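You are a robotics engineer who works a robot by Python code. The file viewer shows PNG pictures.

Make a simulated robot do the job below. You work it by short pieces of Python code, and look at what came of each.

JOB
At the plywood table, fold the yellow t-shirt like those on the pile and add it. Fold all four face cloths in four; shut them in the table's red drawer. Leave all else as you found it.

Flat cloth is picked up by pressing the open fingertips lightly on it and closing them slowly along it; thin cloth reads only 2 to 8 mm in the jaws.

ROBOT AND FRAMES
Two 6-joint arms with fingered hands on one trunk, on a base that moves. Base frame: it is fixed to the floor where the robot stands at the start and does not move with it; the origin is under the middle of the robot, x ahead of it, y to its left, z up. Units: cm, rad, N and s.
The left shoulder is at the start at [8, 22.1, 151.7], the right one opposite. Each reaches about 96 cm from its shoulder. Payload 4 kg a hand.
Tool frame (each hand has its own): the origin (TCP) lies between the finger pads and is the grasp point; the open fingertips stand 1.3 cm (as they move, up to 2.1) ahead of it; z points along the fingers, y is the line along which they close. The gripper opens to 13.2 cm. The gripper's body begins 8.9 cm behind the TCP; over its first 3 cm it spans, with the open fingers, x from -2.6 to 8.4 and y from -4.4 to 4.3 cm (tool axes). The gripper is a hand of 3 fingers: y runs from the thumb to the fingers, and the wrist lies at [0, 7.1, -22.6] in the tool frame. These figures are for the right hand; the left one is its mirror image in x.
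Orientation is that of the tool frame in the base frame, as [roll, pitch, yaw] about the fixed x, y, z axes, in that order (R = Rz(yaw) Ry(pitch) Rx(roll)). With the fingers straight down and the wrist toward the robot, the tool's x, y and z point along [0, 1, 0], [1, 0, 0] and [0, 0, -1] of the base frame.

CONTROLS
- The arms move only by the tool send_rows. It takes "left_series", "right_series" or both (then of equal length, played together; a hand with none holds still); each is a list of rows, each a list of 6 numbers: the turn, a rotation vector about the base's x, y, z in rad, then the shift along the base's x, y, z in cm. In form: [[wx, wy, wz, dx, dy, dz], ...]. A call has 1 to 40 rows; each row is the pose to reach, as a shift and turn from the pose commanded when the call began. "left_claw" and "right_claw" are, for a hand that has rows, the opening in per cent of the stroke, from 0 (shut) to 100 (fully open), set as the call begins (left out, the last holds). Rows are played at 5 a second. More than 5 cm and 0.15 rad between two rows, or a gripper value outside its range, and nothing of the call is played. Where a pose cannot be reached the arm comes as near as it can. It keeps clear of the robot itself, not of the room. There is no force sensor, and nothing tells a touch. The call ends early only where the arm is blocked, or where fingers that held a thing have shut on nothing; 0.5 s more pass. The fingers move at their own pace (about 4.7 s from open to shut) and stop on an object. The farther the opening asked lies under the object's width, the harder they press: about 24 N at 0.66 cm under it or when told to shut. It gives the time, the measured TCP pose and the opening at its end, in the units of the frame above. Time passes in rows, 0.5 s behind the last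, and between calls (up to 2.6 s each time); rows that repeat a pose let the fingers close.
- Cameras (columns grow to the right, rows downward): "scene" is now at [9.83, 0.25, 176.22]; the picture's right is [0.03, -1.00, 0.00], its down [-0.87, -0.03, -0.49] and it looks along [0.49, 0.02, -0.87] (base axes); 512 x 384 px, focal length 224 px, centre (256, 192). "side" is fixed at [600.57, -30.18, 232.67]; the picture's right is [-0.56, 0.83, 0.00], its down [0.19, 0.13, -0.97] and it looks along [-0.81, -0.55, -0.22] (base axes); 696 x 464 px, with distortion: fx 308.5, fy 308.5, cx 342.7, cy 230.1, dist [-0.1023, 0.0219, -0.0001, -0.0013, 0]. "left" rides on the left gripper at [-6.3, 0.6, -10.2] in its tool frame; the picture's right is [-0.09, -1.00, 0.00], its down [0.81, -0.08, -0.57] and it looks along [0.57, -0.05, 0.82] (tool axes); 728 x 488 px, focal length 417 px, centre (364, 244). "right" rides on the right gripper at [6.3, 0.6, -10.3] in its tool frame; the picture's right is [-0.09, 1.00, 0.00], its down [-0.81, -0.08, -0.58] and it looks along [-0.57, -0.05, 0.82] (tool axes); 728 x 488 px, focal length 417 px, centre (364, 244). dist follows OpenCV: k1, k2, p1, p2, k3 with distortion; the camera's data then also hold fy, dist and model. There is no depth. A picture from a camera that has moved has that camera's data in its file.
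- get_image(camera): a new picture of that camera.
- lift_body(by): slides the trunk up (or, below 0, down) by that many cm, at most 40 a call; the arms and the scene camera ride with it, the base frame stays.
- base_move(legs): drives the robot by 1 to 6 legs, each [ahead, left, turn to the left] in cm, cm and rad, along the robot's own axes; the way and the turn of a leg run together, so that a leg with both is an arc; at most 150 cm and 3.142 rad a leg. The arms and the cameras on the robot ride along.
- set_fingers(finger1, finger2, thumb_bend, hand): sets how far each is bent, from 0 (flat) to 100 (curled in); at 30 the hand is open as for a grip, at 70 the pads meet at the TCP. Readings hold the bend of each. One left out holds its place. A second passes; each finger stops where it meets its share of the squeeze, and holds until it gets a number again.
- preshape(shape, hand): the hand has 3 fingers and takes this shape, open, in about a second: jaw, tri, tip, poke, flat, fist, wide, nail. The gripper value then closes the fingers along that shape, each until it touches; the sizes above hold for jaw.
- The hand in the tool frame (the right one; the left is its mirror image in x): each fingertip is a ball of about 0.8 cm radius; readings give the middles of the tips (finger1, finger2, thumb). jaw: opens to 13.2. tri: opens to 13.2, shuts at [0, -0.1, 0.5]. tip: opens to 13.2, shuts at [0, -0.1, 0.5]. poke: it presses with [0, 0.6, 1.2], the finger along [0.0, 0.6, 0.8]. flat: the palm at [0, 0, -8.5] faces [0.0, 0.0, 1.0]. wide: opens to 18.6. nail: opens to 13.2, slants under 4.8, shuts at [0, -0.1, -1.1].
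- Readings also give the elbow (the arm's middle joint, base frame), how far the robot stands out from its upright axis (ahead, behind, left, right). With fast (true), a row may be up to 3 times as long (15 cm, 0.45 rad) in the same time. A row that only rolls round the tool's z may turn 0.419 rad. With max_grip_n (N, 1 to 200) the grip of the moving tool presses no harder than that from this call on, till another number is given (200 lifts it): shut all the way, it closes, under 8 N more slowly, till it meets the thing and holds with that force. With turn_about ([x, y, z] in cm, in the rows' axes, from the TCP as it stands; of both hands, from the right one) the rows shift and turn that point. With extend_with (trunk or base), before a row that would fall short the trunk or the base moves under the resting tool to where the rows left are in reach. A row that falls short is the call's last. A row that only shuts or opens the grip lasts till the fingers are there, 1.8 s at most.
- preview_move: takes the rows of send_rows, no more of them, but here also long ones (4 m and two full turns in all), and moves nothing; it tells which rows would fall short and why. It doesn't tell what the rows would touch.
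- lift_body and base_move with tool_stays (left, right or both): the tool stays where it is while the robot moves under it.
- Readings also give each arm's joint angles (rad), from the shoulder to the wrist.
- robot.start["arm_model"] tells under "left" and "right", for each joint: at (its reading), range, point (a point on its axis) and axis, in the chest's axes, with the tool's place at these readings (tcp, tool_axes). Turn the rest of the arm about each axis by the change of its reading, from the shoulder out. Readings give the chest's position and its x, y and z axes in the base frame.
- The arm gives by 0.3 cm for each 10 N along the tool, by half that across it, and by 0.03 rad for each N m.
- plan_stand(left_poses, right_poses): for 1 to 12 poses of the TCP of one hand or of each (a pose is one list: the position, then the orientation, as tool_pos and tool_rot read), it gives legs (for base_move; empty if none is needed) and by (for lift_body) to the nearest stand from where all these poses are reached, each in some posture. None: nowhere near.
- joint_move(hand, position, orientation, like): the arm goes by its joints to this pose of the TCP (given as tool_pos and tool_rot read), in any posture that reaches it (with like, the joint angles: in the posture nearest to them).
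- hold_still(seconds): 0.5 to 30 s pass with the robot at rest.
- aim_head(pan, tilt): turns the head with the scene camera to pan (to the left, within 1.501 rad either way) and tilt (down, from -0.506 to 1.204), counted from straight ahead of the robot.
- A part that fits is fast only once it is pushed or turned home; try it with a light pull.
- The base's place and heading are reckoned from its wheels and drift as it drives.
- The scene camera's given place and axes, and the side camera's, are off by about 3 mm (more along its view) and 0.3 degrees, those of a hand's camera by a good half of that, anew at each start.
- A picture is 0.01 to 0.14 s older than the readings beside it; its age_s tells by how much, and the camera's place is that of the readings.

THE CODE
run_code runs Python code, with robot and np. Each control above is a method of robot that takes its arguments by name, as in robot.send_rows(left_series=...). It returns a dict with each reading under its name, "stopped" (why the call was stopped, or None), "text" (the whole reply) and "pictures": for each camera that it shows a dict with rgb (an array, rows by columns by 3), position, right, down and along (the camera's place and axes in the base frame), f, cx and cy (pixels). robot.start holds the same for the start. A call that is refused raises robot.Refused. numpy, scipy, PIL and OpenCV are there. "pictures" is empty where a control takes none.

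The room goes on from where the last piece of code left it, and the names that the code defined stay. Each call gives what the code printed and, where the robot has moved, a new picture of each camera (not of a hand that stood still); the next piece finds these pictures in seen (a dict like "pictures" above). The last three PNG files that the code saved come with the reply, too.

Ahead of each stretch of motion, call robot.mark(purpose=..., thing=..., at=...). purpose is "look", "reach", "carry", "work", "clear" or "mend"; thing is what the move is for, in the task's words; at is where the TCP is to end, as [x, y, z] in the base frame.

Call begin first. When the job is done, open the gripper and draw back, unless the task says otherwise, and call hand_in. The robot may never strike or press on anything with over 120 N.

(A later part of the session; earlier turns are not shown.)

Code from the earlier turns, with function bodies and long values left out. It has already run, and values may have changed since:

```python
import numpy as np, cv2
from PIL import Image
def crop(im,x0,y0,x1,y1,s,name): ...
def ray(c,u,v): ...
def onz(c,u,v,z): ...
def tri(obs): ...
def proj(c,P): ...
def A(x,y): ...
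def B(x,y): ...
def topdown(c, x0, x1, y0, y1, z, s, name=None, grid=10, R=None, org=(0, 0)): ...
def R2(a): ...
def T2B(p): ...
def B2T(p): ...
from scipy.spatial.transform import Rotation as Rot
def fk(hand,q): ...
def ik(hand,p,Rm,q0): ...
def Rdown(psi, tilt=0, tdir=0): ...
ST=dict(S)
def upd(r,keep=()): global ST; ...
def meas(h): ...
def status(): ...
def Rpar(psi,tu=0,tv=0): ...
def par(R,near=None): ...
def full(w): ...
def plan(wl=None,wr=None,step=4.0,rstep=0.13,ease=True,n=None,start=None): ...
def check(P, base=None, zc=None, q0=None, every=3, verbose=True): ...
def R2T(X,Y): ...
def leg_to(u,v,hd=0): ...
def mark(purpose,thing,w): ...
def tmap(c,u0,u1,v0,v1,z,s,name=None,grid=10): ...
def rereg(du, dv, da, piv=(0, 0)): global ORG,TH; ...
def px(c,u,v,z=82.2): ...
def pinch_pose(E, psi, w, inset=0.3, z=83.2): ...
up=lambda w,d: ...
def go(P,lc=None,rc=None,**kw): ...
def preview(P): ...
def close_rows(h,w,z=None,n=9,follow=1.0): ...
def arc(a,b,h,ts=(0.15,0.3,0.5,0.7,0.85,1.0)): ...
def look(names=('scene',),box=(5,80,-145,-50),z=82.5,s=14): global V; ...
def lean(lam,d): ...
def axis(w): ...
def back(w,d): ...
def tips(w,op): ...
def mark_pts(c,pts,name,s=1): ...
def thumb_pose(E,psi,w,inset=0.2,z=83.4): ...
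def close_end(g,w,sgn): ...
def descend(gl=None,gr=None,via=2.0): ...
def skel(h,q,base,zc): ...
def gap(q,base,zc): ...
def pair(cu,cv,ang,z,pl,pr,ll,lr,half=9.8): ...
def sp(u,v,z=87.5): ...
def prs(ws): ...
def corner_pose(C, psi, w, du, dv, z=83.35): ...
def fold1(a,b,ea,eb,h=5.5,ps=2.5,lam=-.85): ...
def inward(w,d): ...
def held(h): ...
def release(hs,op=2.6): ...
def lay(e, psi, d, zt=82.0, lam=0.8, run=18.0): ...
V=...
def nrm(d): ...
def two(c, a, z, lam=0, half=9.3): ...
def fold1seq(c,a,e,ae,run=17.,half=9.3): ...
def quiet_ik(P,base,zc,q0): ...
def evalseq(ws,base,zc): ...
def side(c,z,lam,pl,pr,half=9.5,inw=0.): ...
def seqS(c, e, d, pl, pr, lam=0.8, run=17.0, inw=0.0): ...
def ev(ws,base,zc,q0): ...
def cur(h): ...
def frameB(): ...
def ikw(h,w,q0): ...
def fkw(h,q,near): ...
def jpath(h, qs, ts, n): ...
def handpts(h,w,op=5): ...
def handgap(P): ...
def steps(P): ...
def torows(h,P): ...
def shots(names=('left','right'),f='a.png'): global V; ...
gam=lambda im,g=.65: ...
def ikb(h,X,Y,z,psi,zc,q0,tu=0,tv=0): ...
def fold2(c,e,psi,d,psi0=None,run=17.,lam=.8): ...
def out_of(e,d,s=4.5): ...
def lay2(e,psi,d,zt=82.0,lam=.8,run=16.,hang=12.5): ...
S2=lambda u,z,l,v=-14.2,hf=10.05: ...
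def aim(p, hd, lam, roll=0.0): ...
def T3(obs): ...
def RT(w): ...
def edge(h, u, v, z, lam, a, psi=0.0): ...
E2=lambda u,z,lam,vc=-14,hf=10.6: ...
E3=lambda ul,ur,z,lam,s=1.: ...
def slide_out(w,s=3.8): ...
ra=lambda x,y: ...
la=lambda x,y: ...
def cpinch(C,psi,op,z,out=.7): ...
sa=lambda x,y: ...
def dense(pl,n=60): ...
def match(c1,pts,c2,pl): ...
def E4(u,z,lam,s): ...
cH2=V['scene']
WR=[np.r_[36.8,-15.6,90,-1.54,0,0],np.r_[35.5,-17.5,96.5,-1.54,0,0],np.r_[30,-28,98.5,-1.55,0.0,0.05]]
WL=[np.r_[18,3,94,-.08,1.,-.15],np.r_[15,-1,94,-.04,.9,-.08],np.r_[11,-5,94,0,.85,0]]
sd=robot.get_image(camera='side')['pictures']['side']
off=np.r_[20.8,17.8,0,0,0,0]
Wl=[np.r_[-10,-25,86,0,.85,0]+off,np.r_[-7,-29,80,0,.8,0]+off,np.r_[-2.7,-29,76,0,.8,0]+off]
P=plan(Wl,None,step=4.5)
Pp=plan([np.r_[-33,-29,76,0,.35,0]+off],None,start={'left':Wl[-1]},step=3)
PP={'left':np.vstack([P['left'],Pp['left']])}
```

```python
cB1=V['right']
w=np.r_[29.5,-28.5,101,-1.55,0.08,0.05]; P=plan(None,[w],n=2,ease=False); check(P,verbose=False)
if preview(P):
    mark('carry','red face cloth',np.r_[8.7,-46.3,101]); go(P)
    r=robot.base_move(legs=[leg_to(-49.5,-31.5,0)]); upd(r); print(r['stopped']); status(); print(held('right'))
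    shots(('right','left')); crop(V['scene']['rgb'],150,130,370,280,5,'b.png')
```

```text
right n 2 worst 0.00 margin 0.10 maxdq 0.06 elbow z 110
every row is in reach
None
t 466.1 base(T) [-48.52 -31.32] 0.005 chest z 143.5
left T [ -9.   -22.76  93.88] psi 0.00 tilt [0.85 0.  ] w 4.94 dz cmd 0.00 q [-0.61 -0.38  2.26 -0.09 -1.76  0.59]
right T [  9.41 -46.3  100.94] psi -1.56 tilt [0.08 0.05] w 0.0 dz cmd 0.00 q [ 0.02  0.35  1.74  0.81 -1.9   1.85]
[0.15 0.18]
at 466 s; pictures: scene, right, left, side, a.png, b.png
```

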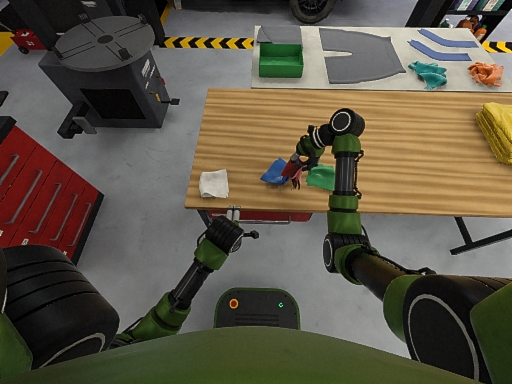

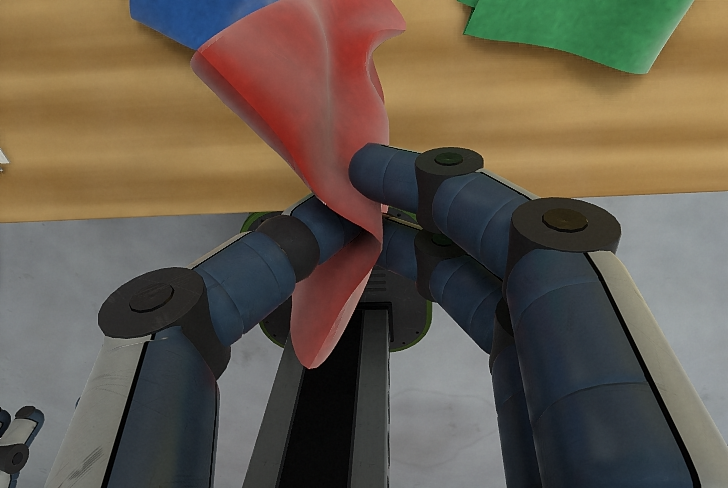

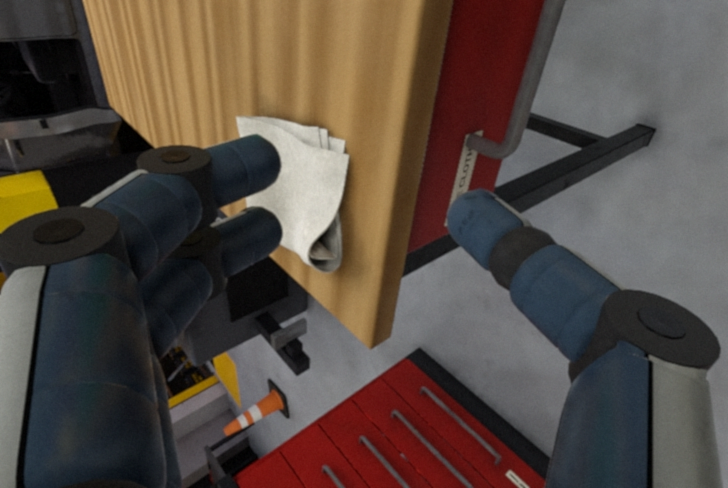

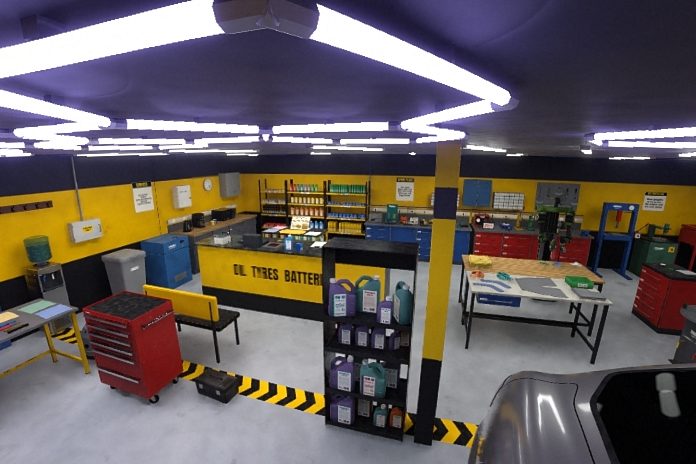

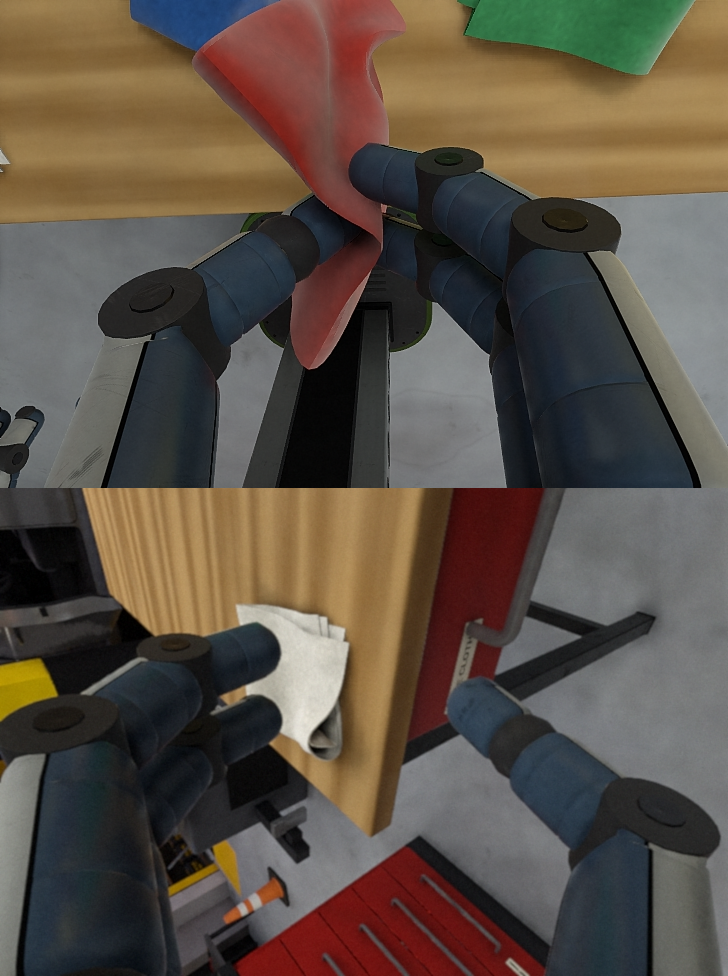

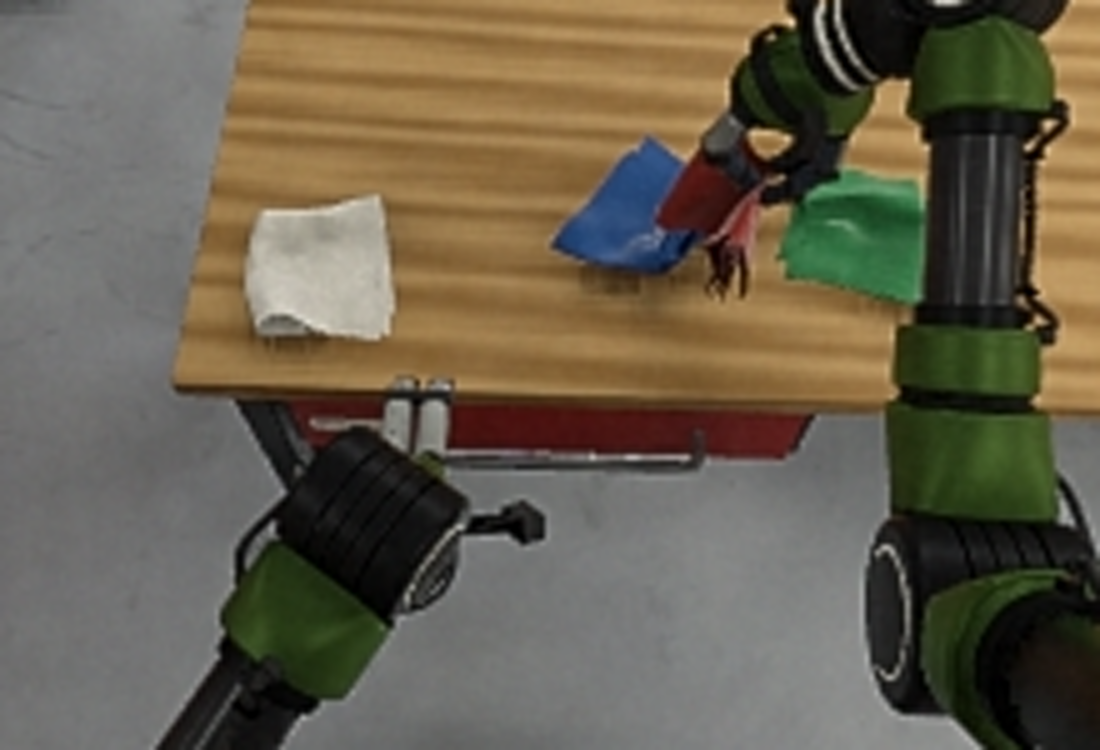

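```python
cL=V['left']; cS=V['scene']; crop(gam(cL['rgb'],.7),360,0,620,360,3,'a.png'); crop(cS['rgb'],180,195,330,240,8,'b.png')
def line2(c1,a,b,c2,pts):
    o,d1=ray(c1,*a); _,d2=ray(c1,*b); n=np.cross(d1,d2); out=[]
    for p in pts:
        o2,d=ray(c2,*p); out.append(B2T(o2+d*np.dot(o-o2,n)/np.dot(d,n)).round(2))
    return out
print('bar',line2(cS,(239.6,221.8),(287.6,222.2),cL,[(555,3),(535,65),(516,128)]))
print('table edge R cam',px(V['right'],20,221,82),px(V['right'],720,191.5,82))
print('table edge scene',px(cS,185,207,82),px(cS,320,210.6,82),px(cS,500,215.5,82))
print('table edge L cam',px(cL,372,347,82),px(cL,420,5,82))
```

```text
bar [array([  1.38, -27.06,  65.84]), array([  0.68, -22.87,  67.37]), array([  0.28, -18.  ,  68.07])]
table edge R cam [  0.88 -15.46  82.  ] [  0.83 -70.8   82.  ]
table edge scene [ 0.82  0.22 82.  ] [  1.08 -56.78  82.  ] [   1.37 -131.26   82.  ]
table edge L cam [ 0.3  -0.21 82.  ] [  0.62 -26.93  82.  ]
at 466 s; pictures: a.png, b.png
```

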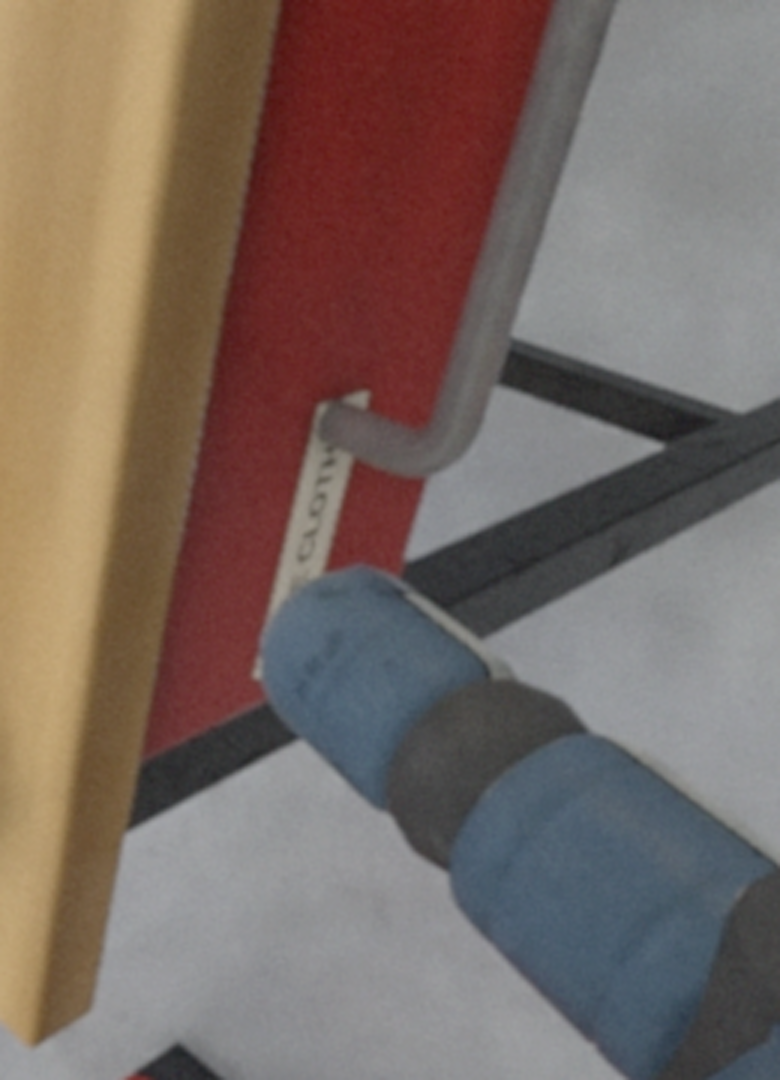

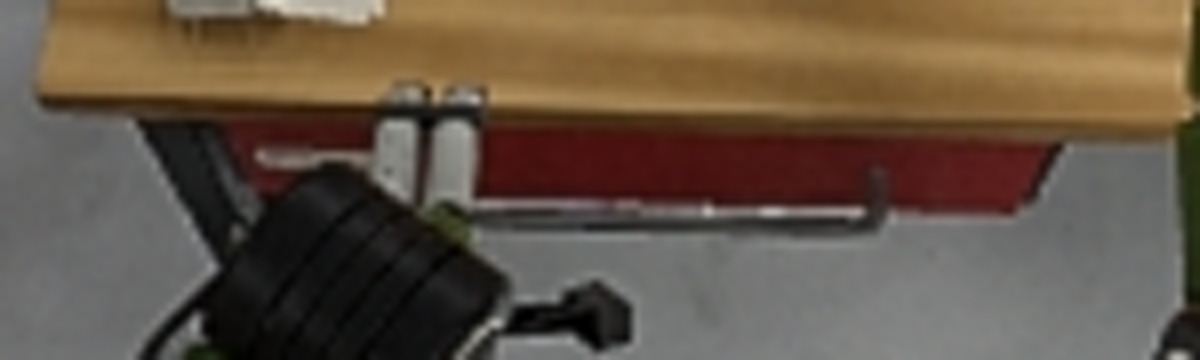

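```python
a=px(cH2,220+13/7-.5,245+88/7-.5,82); b=px(cS,180+39/8-.5,195+94/8-.5,82); print(a,b)
a2=px(cH2,220+950/7-.5,245+110/7-.5,82); b2=px(cS,180+1100/8-.5,195+124/8-.5,82); print(a2,b2)
sh=T2B(b)-T2B(a); c2=dict(cH2); c2['position']=list(np.array(cH2['position'])+np.r_[sh[:2],0])
print('left bend',T3([(c2,267.6,270.4),(cL,510,154)]))
print('right bend',T3([(c2,335.4,271.8),(cS,289,222.8)]))
print('left mount',T3([(c2,267.6,261),(cL,470,140)]))
print('right mount',T3([(c2,335,263.5),(cS,289.1,216.3)]))
print('front low right',T3([(c2,220+925/7-.5,245+153/7-.5),(cS,180+1016/8-.5,195+212/8-.5)]))
for z in (68,70,72,74,76):
    print(z,'L bar',px(cL,535,65,z).round(1),'S bar',px(cS,260,222,z).round(1),'H2 bar',px(c2,300,271.2,z).round(1),'width',np.linalg.norm(px(cL,526.5,65,z)-px(cL,544.5,65,z)).round(2))
```

```text
[ 0.58  0.31 82.  ] [ 1.16  0.55 82.  ]
[  1.12 -50.11  82.  ] [  1.31 -55.55  82.  ]
left bend (array([ -1.47, -17.3 ,  71.64]), [0.24, 0.24])
right bend (array([ -1.08, -44.94,  72.6 ]), [0.05, 0.05])
left mount (array([  2.26, -17.2 ,  71.81]), [0.29, 0.29])
right mount (array([  2.16, -45.16,  72.61]), [0.12, 0.12])
front low right (array([  2.48, -54.29,  66.69]), [0.07, 0.07])
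68 L bar [  0.4 -23.   68. ] S bar [  0.6 -31.8  68. ] H2 bar [ -0.5 -31.4  68. ] width 1.48
70 L bar [ -0.7 -23.4  70. ] S bar [ -0.2 -31.8  70. ] H2 bar [ -0.8 -31.1  70. ] width 1.39
72 L bar [ -1.7 -23.7  72. ] S bar [ -0.9 -31.8  72. ] H2 bar [ -1.2 -30.7  72. ] width 1.3
74 L bar [ -2.7 -24.1  74. ] S bar [ -1.7 -31.8  74. ] H2 bar [ -1.6 -30.3  74. ] width 1.21
76 L bar [ -3.7 -24.5  76. ] S bar [ -2.5 -31.7  76. ] H2 bar [ -1.9 -30.   76. ] width 1.12
at 466 s; pictures: none, as the robot has not moved
```

```python
wH=np.r_[-0.9,-29.5,71.7,0,1.05,0]; pre=wH.copy(); pre[:3]-=5.2*RT(wH)[:,2]; print(pre)
P=plan([np.r_[-9,-27,82,0,.95,0],pre],None,step=4); check(P,every=3)
if preview(P):
    mark('reach','red drawer',wH); go(P,lc=3.4/.132); status(); shots(('left',)); crop(V['scene']['rgb'],180,185,330,250,7,'b.png')
```

```text
[ -5.41 -29.5   74.29   0.     1.05   0.  ]
l 0 [ -9.   -23.18  92.75   0.     0.86   0.  ] [-0.64 -0.38  2.22 -0.09 -1.72  0.61] e 0.00 m 0.29
l 3 [ -9.   -26.42  83.71   0.     0.93   0.  ] [-0.78 -0.36  1.91 -0.16 -1.39  0.79] e 0.00 m 0.62
l 6 [ -6.07 -29.2   75.25   0.     1.04   0.  ] [-0.82 -0.22  1.5  -0.28 -1.07  0.93] e 0.00 m 0.93
l 7 [ -5.41 -29.5   74.29   0.     1.05   0.  ] [-0.82 -0.19  1.44 -0.3  -1.02  0.94] e 0.00 m 0.96
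left n 8 worst 0.00 margin 0.29 maxdq 0.16 elbow z 106
every row is in reach
t 468.8 base(T) [-48.52 -31.32] 0.005 chest z 143.51
left T [ -5.43 -29.53  74.28] psi -0.00 tilt [ 1.05 -0.  ] w 3.32 dz cmd -0.01 q [-0.81 -0.2   1.45 -0.3  -1.02  0.94]
right T [  9.34 -46.33 100.97] psi -1.55 tilt [0.08 0.05] w 0.0 dz cmd 0.03 q [ 0.02  0.35  1.74  0.81 -1.91  1.85]
at 469 s; pictures: scene, left, side, a.png, b.png
```

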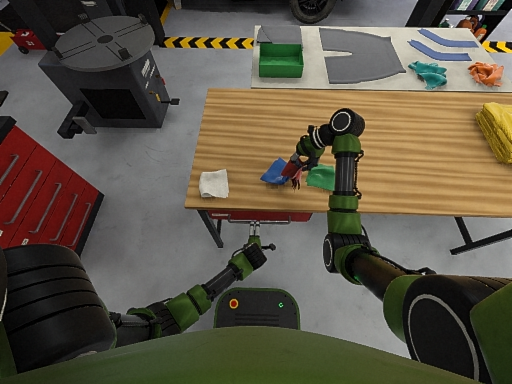

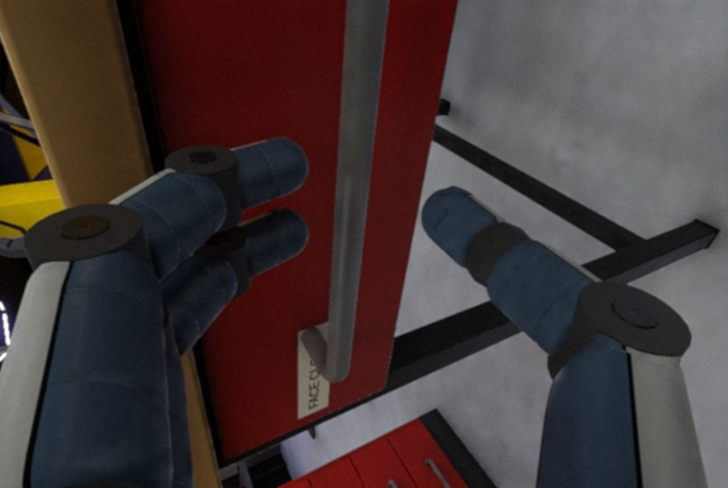

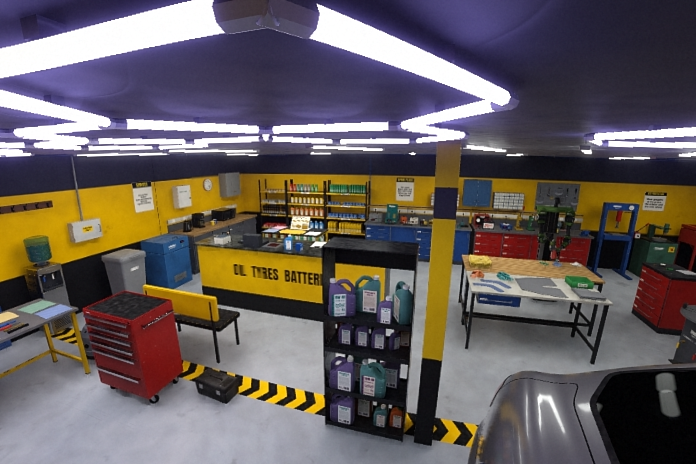

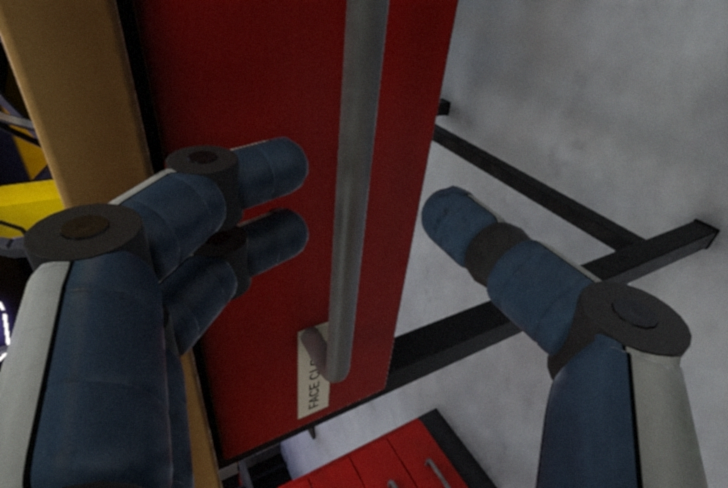

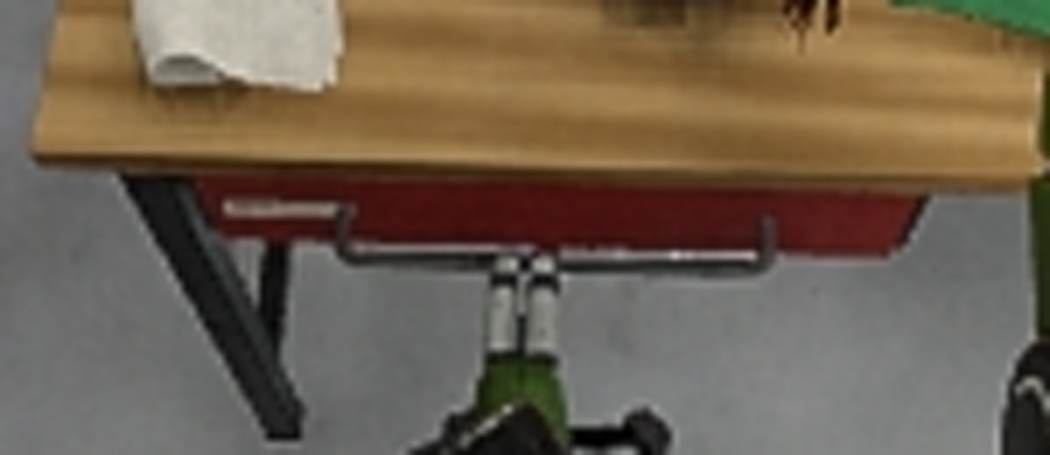

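```python
cL2=V['left']
print('bar',line2(cL,(555,3),(516,128),cL2,[(367,5),(354,170),(340,340)]))
print('mount',T3([(cL,470,140),(cL2,310,337)]),'label corner',T3([(cL,483,130.5),(cL2,328,322)]),T3([(cL,445,225),(cL2,298,419)]))
def onu(c,x,y,u):
    o,d=ray(c,x,y); a=B2T(o); b=B2T(o+d); return a+(b-a)*(u-a[0])/(b[0]-a[0])
for p in ((387,388),(224,458),(456,5),(140,5)): print(p,onu(cL2,*p,2.2).round(1))
print('table underside',onu(cL2,115,5,.6).round(1))
Pp=plan([np.r_[-32,-29.5,71.5,0,.62,0]],None,start={'left':wH},step=3)
PP={'left':np.vstack([[wH],Pp['left']])}; check(PP,every=3); preview(PP)
```

```text
bar [array([ -2.19, -34.53,  72.93]), array([ -2.15, -29.35,  72.87]), array([ -2.11, -20.37,  72.81])]
mount (array([  1.2 , -17.46,  72.94]), [0.11, 0.11]) label corner (array([  1.06, -18.18,  71.82]), [0.02, 0.02]) (array([ 1.18, -9.71, 73.65]), [0.06, 0.06])
(387, 388) [ 2.2 -6.7 65.4]
(224, 458) [ 2.2 -7.  78.5]
(456, 5) [  2.2 -34.2  65.8]
(140, 5) [  2.2 -33.8  78.4]
table underside [  0.6 -34.   79.2]
l 0 [ -0.9  -29.5   71.7    0.     1.05   0.  ] [-0.72 -0.07  1.24 -0.29 -0.92  0.86] e 0.00 m 1.08
l 3 [ -6.55 -29.5   71.66   0.     0.97   0.  ] [-0.81 -0.17  1.38 -0.23 -1.03  0.91] e 0.00 m 0.98
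l 6 [-15.04 -29.5   71.61   0.     0.85   0.  ] [-1.   -0.29  1.52 -0.14 -1.16  1.05] e 0.00 m 0.85
l 9 [-23.52 -29.5   71.55   0.     0.74   0.  ] [-1.24 -0.37  1.62 -0.04 -1.24  1.25] e 0.00 m 0.63
l 12 [-31.06 -29.5   71.51   0.     0.63   0.  ] [-1.49 -0.4   1.68  0.07 -1.28  1.46] e 0.00 m 0.38
l 13 [-32.   -29.5   71.5    0.     0.62   0.  ] [-1.52 -0.41  1.68  0.08 -1.28  1.49] e 0.00 m 0.35
left n 14 worst 0.00 margin 0.35 maxdq 0.09 elbow z 106
every row is in reach
at 469 s; pictures: scene, side
```

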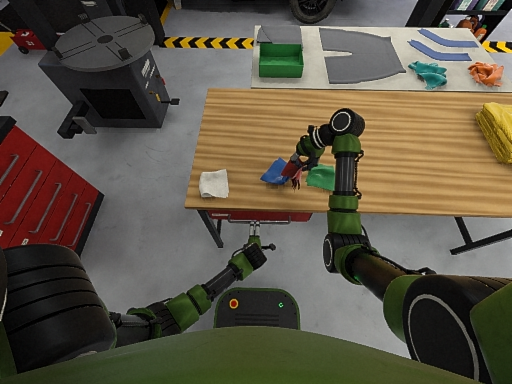

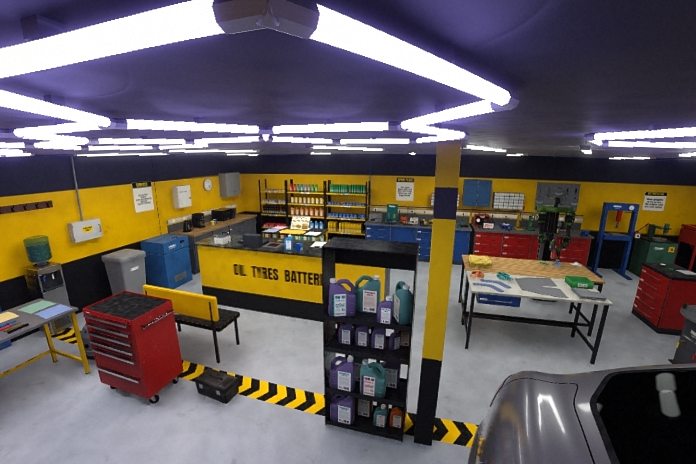

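```python
def hbar(d,lam): return np.r_[-2.15-d+.7*np.sin(lam),-29.5,72.87-.7*np.cos(lam),0,lam,0]
wH=hbar(0,1.05); P=plan([wH],None,step=2.5)
mark('reach','red drawer',wH); go(P); go({'left':np.array([wH])},lc=0); status(); print(held('left'))
cG=robot.get_image(camera='left')['pictures']['left']; Image.fromarray(cG['rgb']).save('a.png')
```

```text
t 472.1 base(T) [-48.51 -31.33] 0.005 chest z 143.49
left T [ -1.39 -29.5   72.28] psi -0.00 tilt [1.05 0.  ] w 0.0 dz cmd -0.24 q [-0.72 -0.1   1.29 -0.29 -0.94  0.85]
right T [  9.46 -46.35 100.92] psi -1.56 tilt [0.08 0.05] w 0.0 dz cmd -0.02 q [ 0.02  0.35  1.74  0.81 -1.91  1.85]
[-0.2  -0.24]
at 472 s; pictures: scene, left, side, a.png
```

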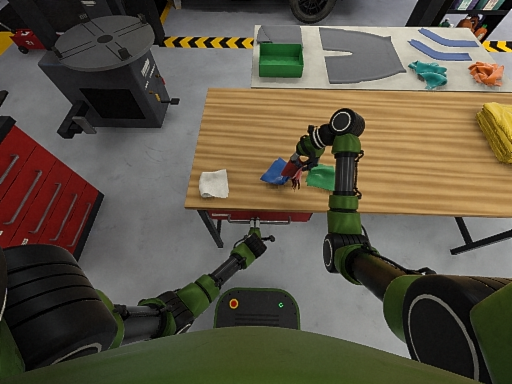

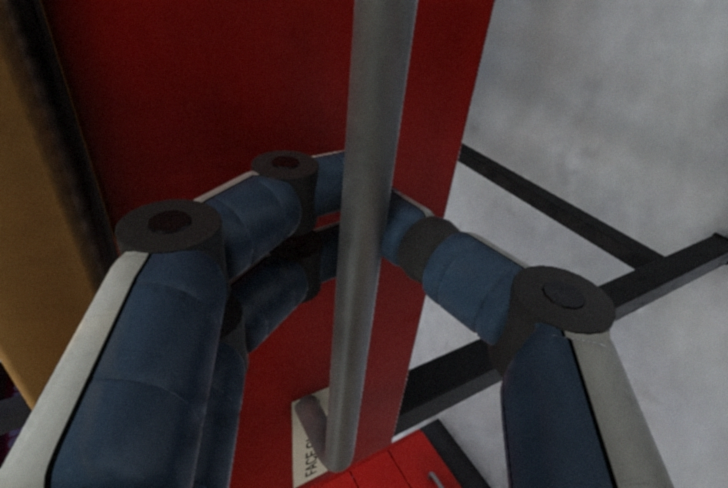

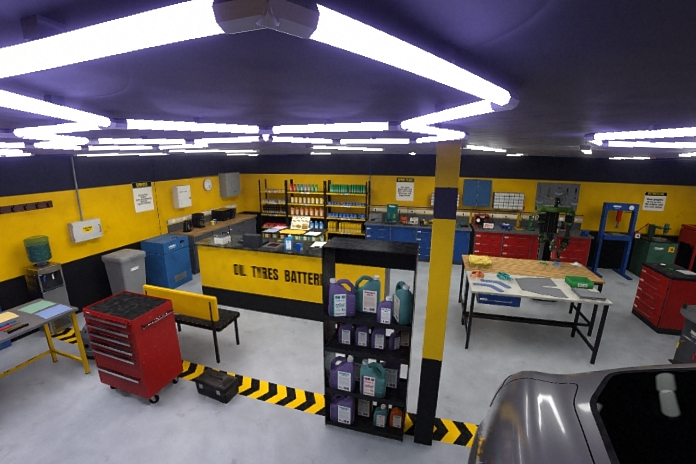

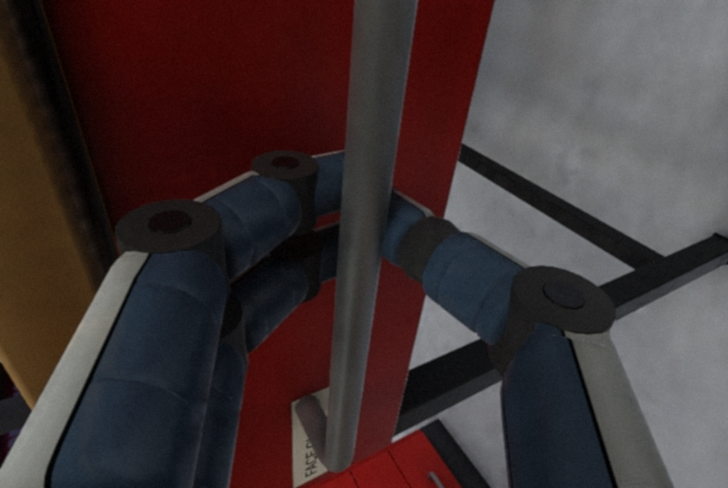

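```python
ds=[.6,1.6,3,5,7.5,10,12.5,15,17.2,19,20]
P={'left':np.array([hbar(d,1.05-.012*d) for d in ds])}
mark('work','red drawer',P['left'][-1]); r=go(P); print(r['stopped']); status(); print(held('left'))
shots(('left','right')); crop(V['scene']['rgb'],170,185,340,310,6,'b.png')
```

```text
None
t 474.8 base(T) [-48.51 -31.33] 0.005 chest z 143.51
left T [-20.98 -29.51  72.08] psi -0.00 tilt [ 0.81 -0.  ] w 0.0 dz cmd -0.31 q [-1.2  -0.36  1.61 -0.12 -1.21  1.24]
right T [  9.45 -46.33 100.91] psi -1.55 tilt [0.08 0.05] w 0.0 dz cmd -0.03 q [ 0.02  0.35  1.74  0.81 -1.91  1.85]
[-0.21 -0.34]
at 475 s; pictures: scene, left, side, a.png, b.png
```

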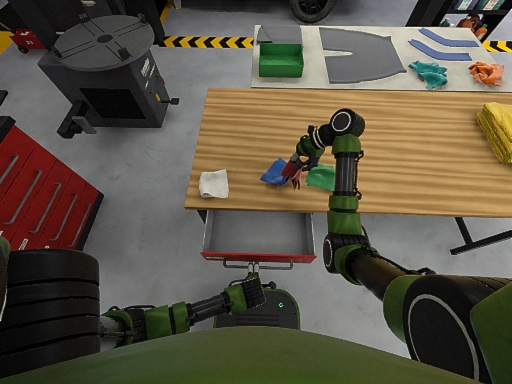

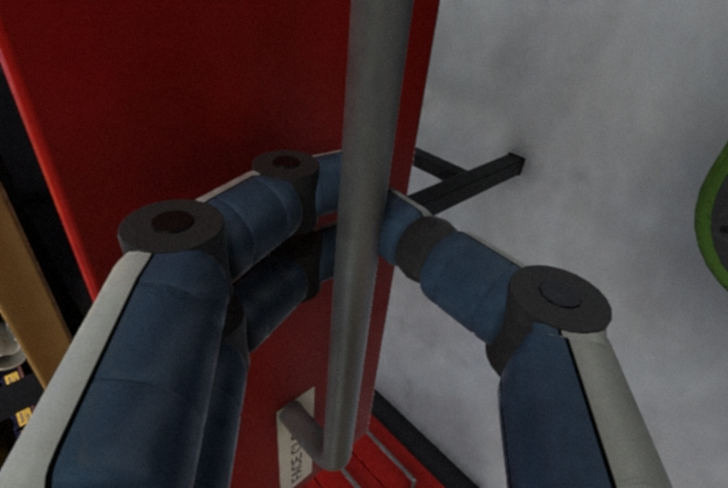

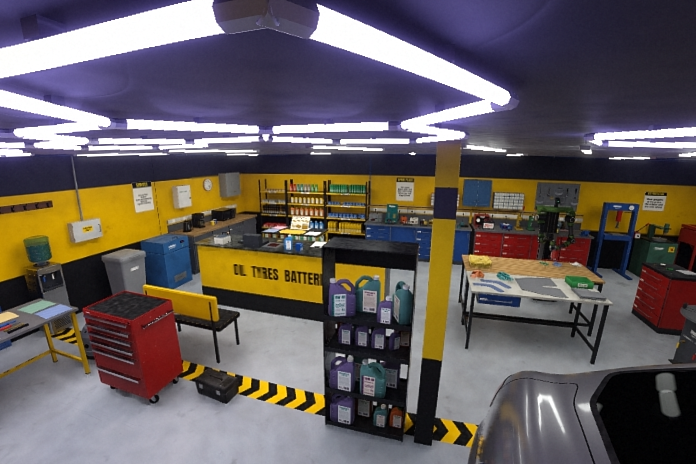

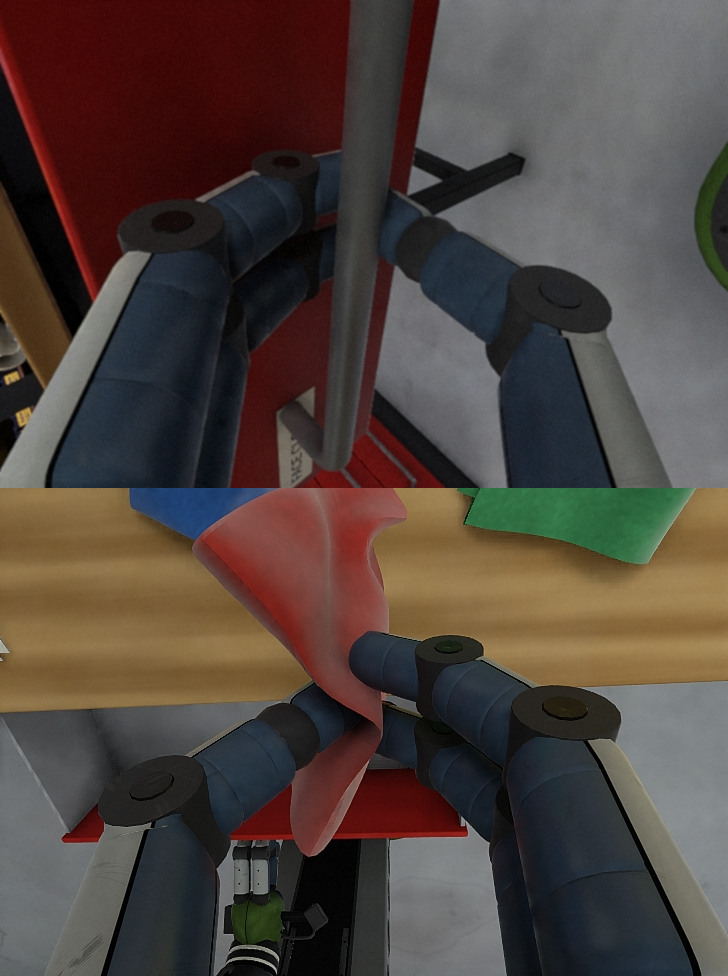

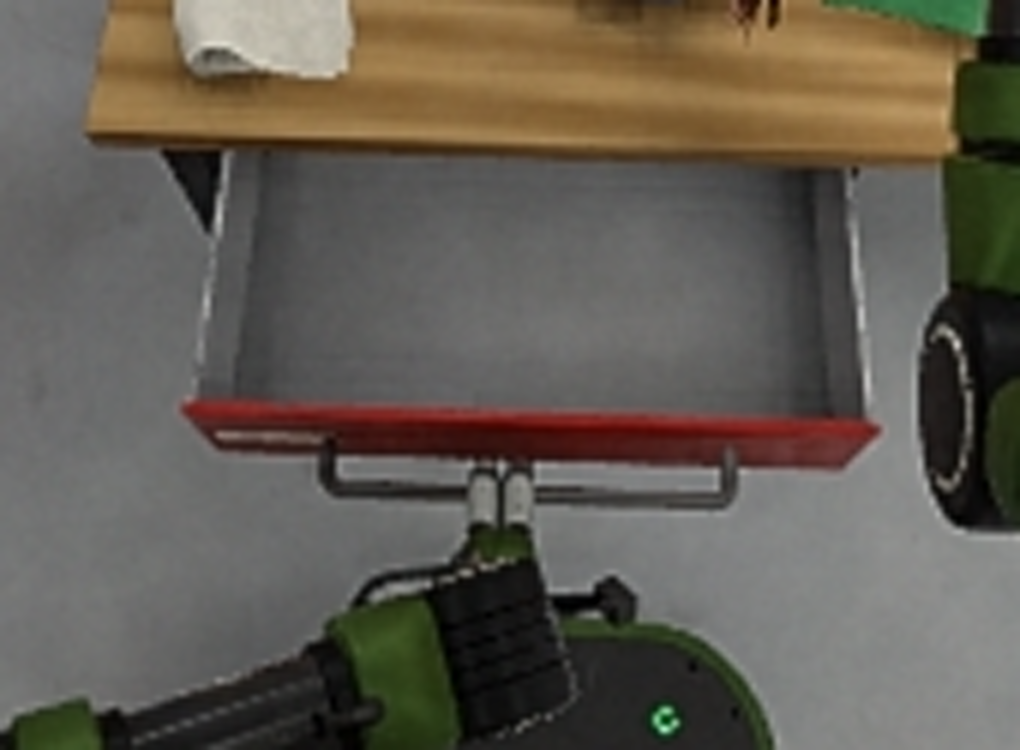

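```python
sd2=robot.get_image(camera='side')['pictures']['side']
Image.fromarray(np.vstack([cv2.resize(gam(c['rgb'],.5)[280:325,520:600],None,fx=12,fy=12,interpolation=cv2.INTER_CUBIC) for c in (sd,sd2)])).save('a.png')
cS=V['scene']; f=lambda x,y:(170+x/6-.5,185+y/6-.5)
for z in (76,77,78): print(z,'rim',px(cS,*f(200,395),z).round(1),px(cS,*f(228,155),z).round(1),px(cS,*f(869,415),z).round(1),px(cS,*f(846,172),z).round(1))
for z in (67,68,69): print(z,'floor',px(cS,*f(234,395),z).round(1),px(cS,*f(266,158),z).round(1),px(cS,*f(830,412),z).round(1),px(cS,*f(810,172),z).round(1))
print('front top',T3([(cS,*f(183,406)),(V['right'],63,351)]),T3([(cS,*f(879,428)),(V['right'],467,346)]))
print('rim L',line2(cS,f(200,395),f(228,155),V['right'],[(10,235),(60,322)]))
crop(gam(V['right']['rgb'],.6),0,200,240,370,4,'b.png')
```

```text
76 rim [-15.6  -8.6  76. ] [ 2.4 -8.1 76. ] [-15.4 -54.3  76. ] [  2.5 -54.2  76. ]
77 rim [-15.8  -8.9  77. ] [ 1.9 -8.3 77. ] [-15.6 -54.   77. ] [  2.1 -53.9  77. ]
78 rim [-16.1  -9.1  78. ] [ 1.5 -8.6 78. ] [-15.9 -53.8  78. ] [  1.7 -53.7  78. ]
67 floor [-13.2  -9.   67. ] [ 6.2 -9.  67. ] [-13.  -53.6  67. ] [  6.5 -53.5  67. ]
68 floor [-13.5  -9.2  68. ] [ 5.8 -9.2 68. ] [-13.3 -53.4  68. ] [  6.  -53.3  68. ]
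69 floor [-13.7  -9.4  69. ] [ 5.3 -9.4 69. ] [-13.5 -53.2  69. ] [  5.6 -53.1  69. ]
front top (array([-17.09,  -8.42,  78.79]), [0.12, 0.12]) (array([-16.98, -53.98,  79.07]), [0.07, 0.07])
rim L [array([-2.75, -8.54, 77.27]), array([-13.76,  -8.99,  77.7 ])]
at 475 s; pictures: a.png, b.png
```

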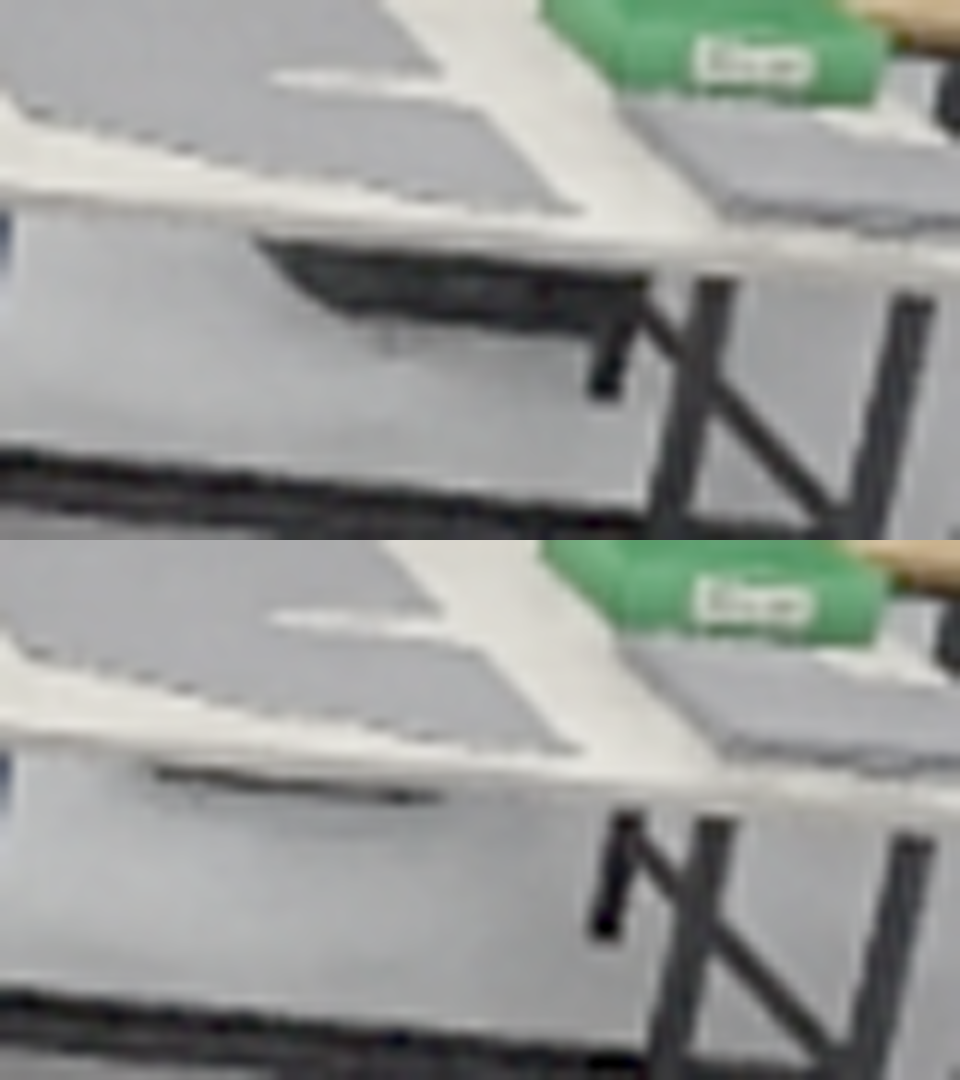

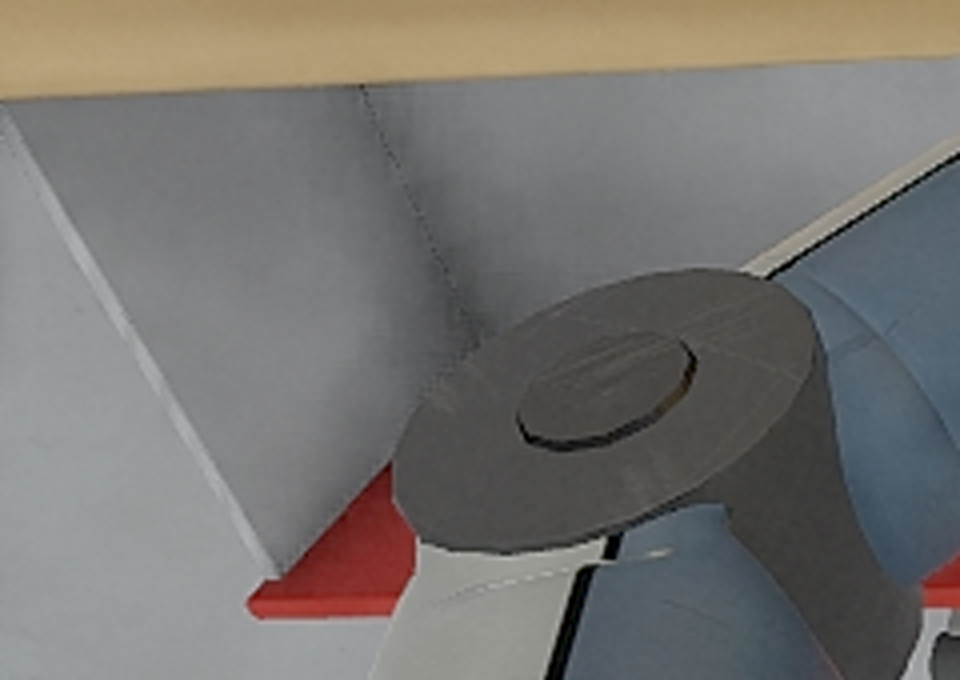

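```python
print('floor L',line2(cS,f(234,395),f(266,158),V['right'],[(90.5,221.5),(119,283)]))
for seg in ([21,22.3,23.6,24.8,25.6],[26.6,27.6,28.3],[29.2,30]):
    P={'left':np.array([hbar(d,1.05-.012*d) for d in seg])}
    mark('work','red drawer',P['left'][-1]); r=go(P)
    lag=B2T(np.array(ST['left_tool_pos']))[0]-P['left'][-1][0]; print(seg[-1],r['stopped'],'lag %.2f'%lag,held('left'))
    if r['bad'] or lag>1.0: break
status(); shots(('left','right')); crop(V['scene']['rgb'],170,185,340,310,6,'b.png')
```

```text
floor L [array([-6.39, -9.08, 67.45]), array([-15.86,  -9.08,  67.39])]
25.6 None lag 0.63 [-0.21 -0.34]
28.3 None lag 0.60 [-0.21 -0.34]
30 None lag 0.60 [-0.1  -0.34]
t 478.2 base(T) [-48.51 -31.33] 0.005 chest z 143.51
left T [-31.1  -29.5   71.94] psi -0.00 tilt [ 0.69 -0.  ] w 0.0 dz cmd -0.39 q [-1.56 -0.41  1.68  0.   -1.27  1.55]
right T [  9.45 -46.31 100.91] psi -1.55 tilt [0.08 0.05] w 0.0 dz cmd -0.03 q [ 0.02  0.35  1.74  0.81 -1.91  1.85]
at 478 s; pictures: scene, left, side, a.png, b.png
```

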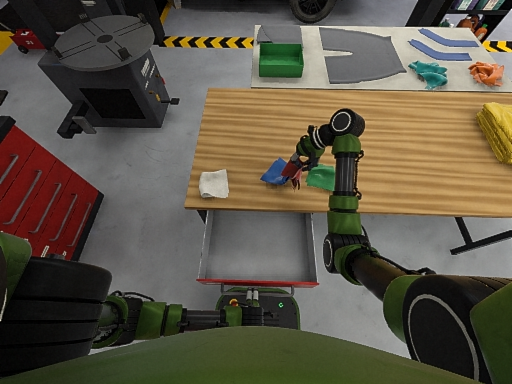

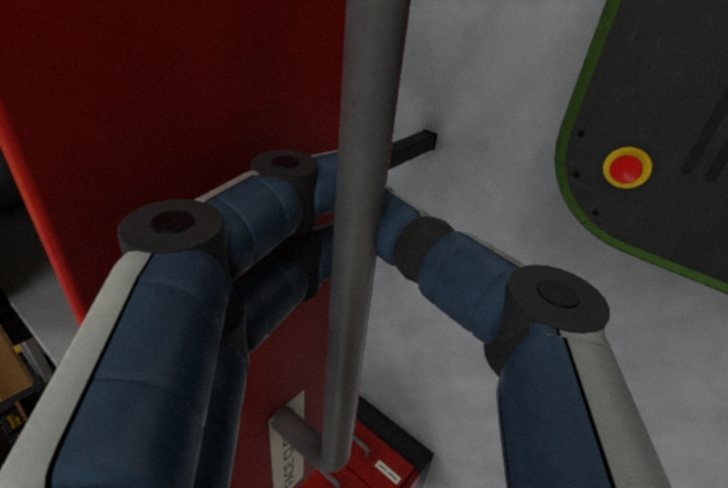

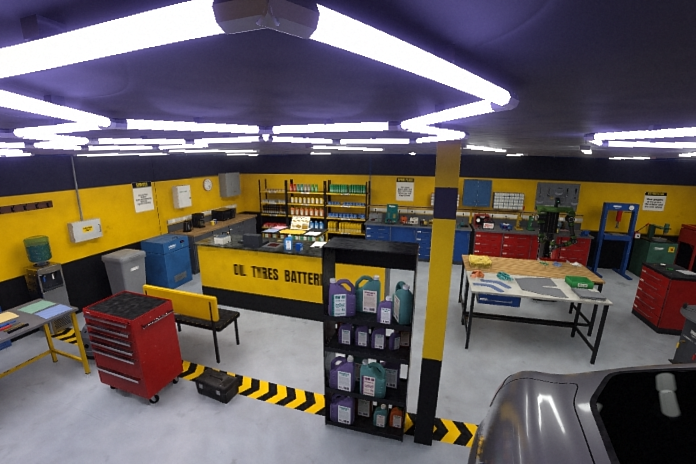

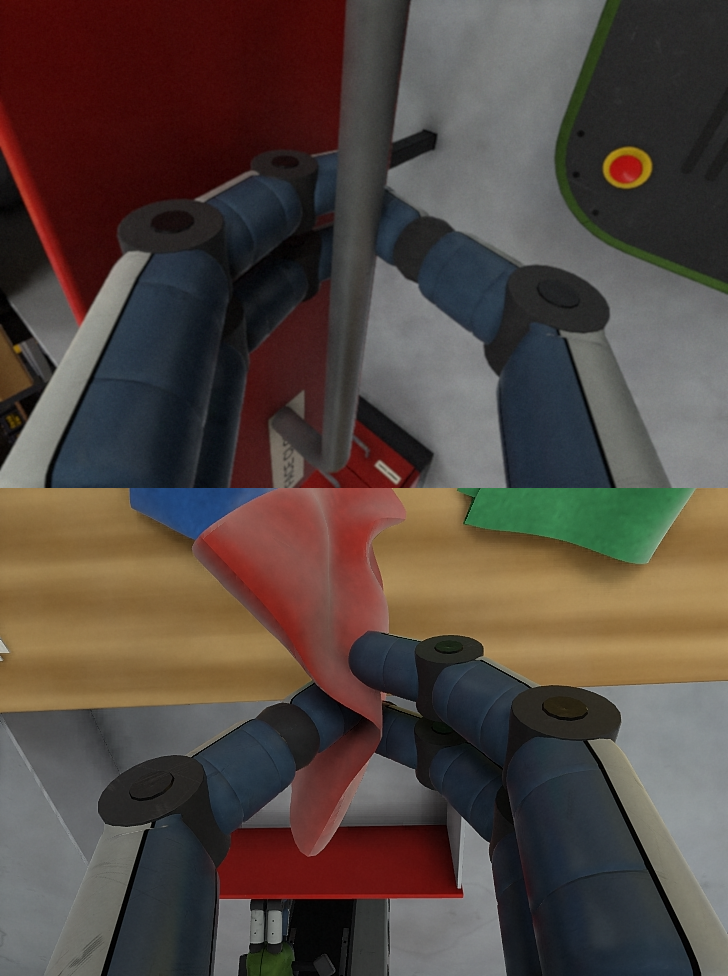

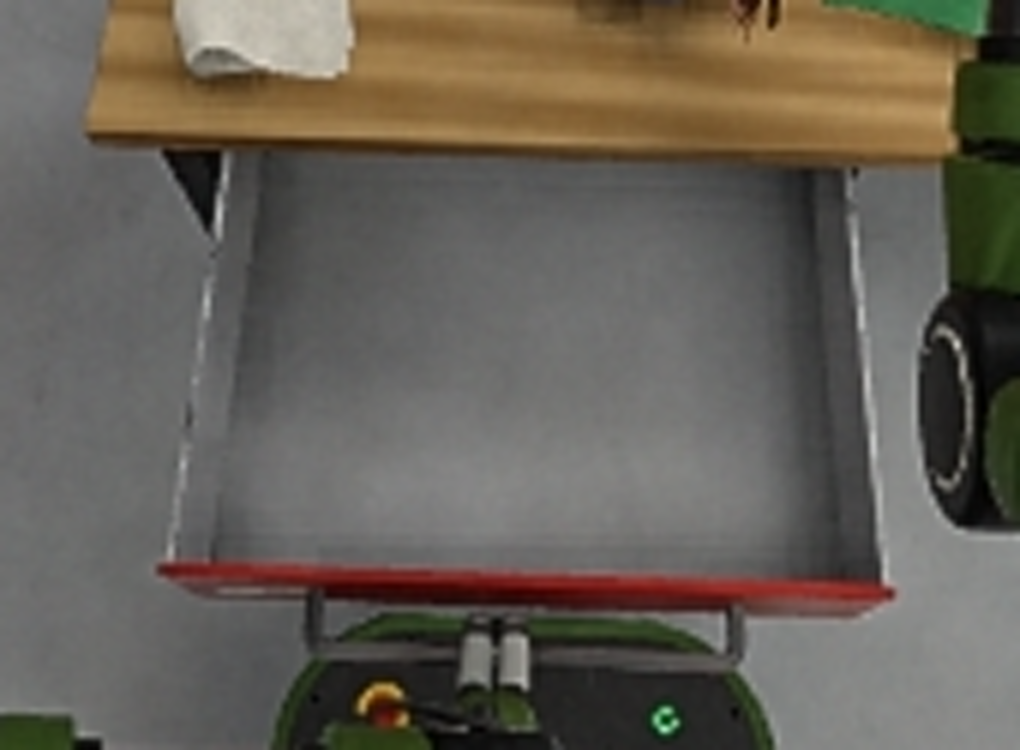

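```python
tmap(V['scene'],-30,32,-70,5,83,13,'a.png',5)
cS=V['scene']
print('front top',T3([(cS,170+893/6-.5,185+594/6-.5),(V['right'],463,407)]),'inner',px(V['right'],440,400,78.9), 'floor front',px(V['right'],440,338,67.45),px(V['right'],230,340,67.45))
def ontool(c,h,x,y,xt):
    o,d=ray(c,x,y); p=np.array(ST[h+'_tool_pos']); R=Rot.from_euler('xyz',ST[h+'_tool_rot']).as_matrix(); o=R.T@(o-p); d=R.T@d; return (o+d*(xt-o[0])/d[0]).round(1)
print('mid joint',ontool(V['right'],'right',448,160,2.3),'knuckle',ontool(V['right'],'right',565,222,2.4),'thumb knuckle',ontool(V['right'],'right',152,297,1.2))
```

```text
front top (array([-27.06, -54.03,  78.7 ]), [0.01, 0.01]) inner [-25.57 -51.3   78.9 ] floor front [-26.78 -52.47  67.45] [-26.52 -22.09  67.45]
mid joint [ 2.3  2.1 -1.4] knuckle [ 2.4  3.5 -4.4] thumb knuckle [ 1.2 -4.1 -4.1]
at 478 s; pictures: a.png
```

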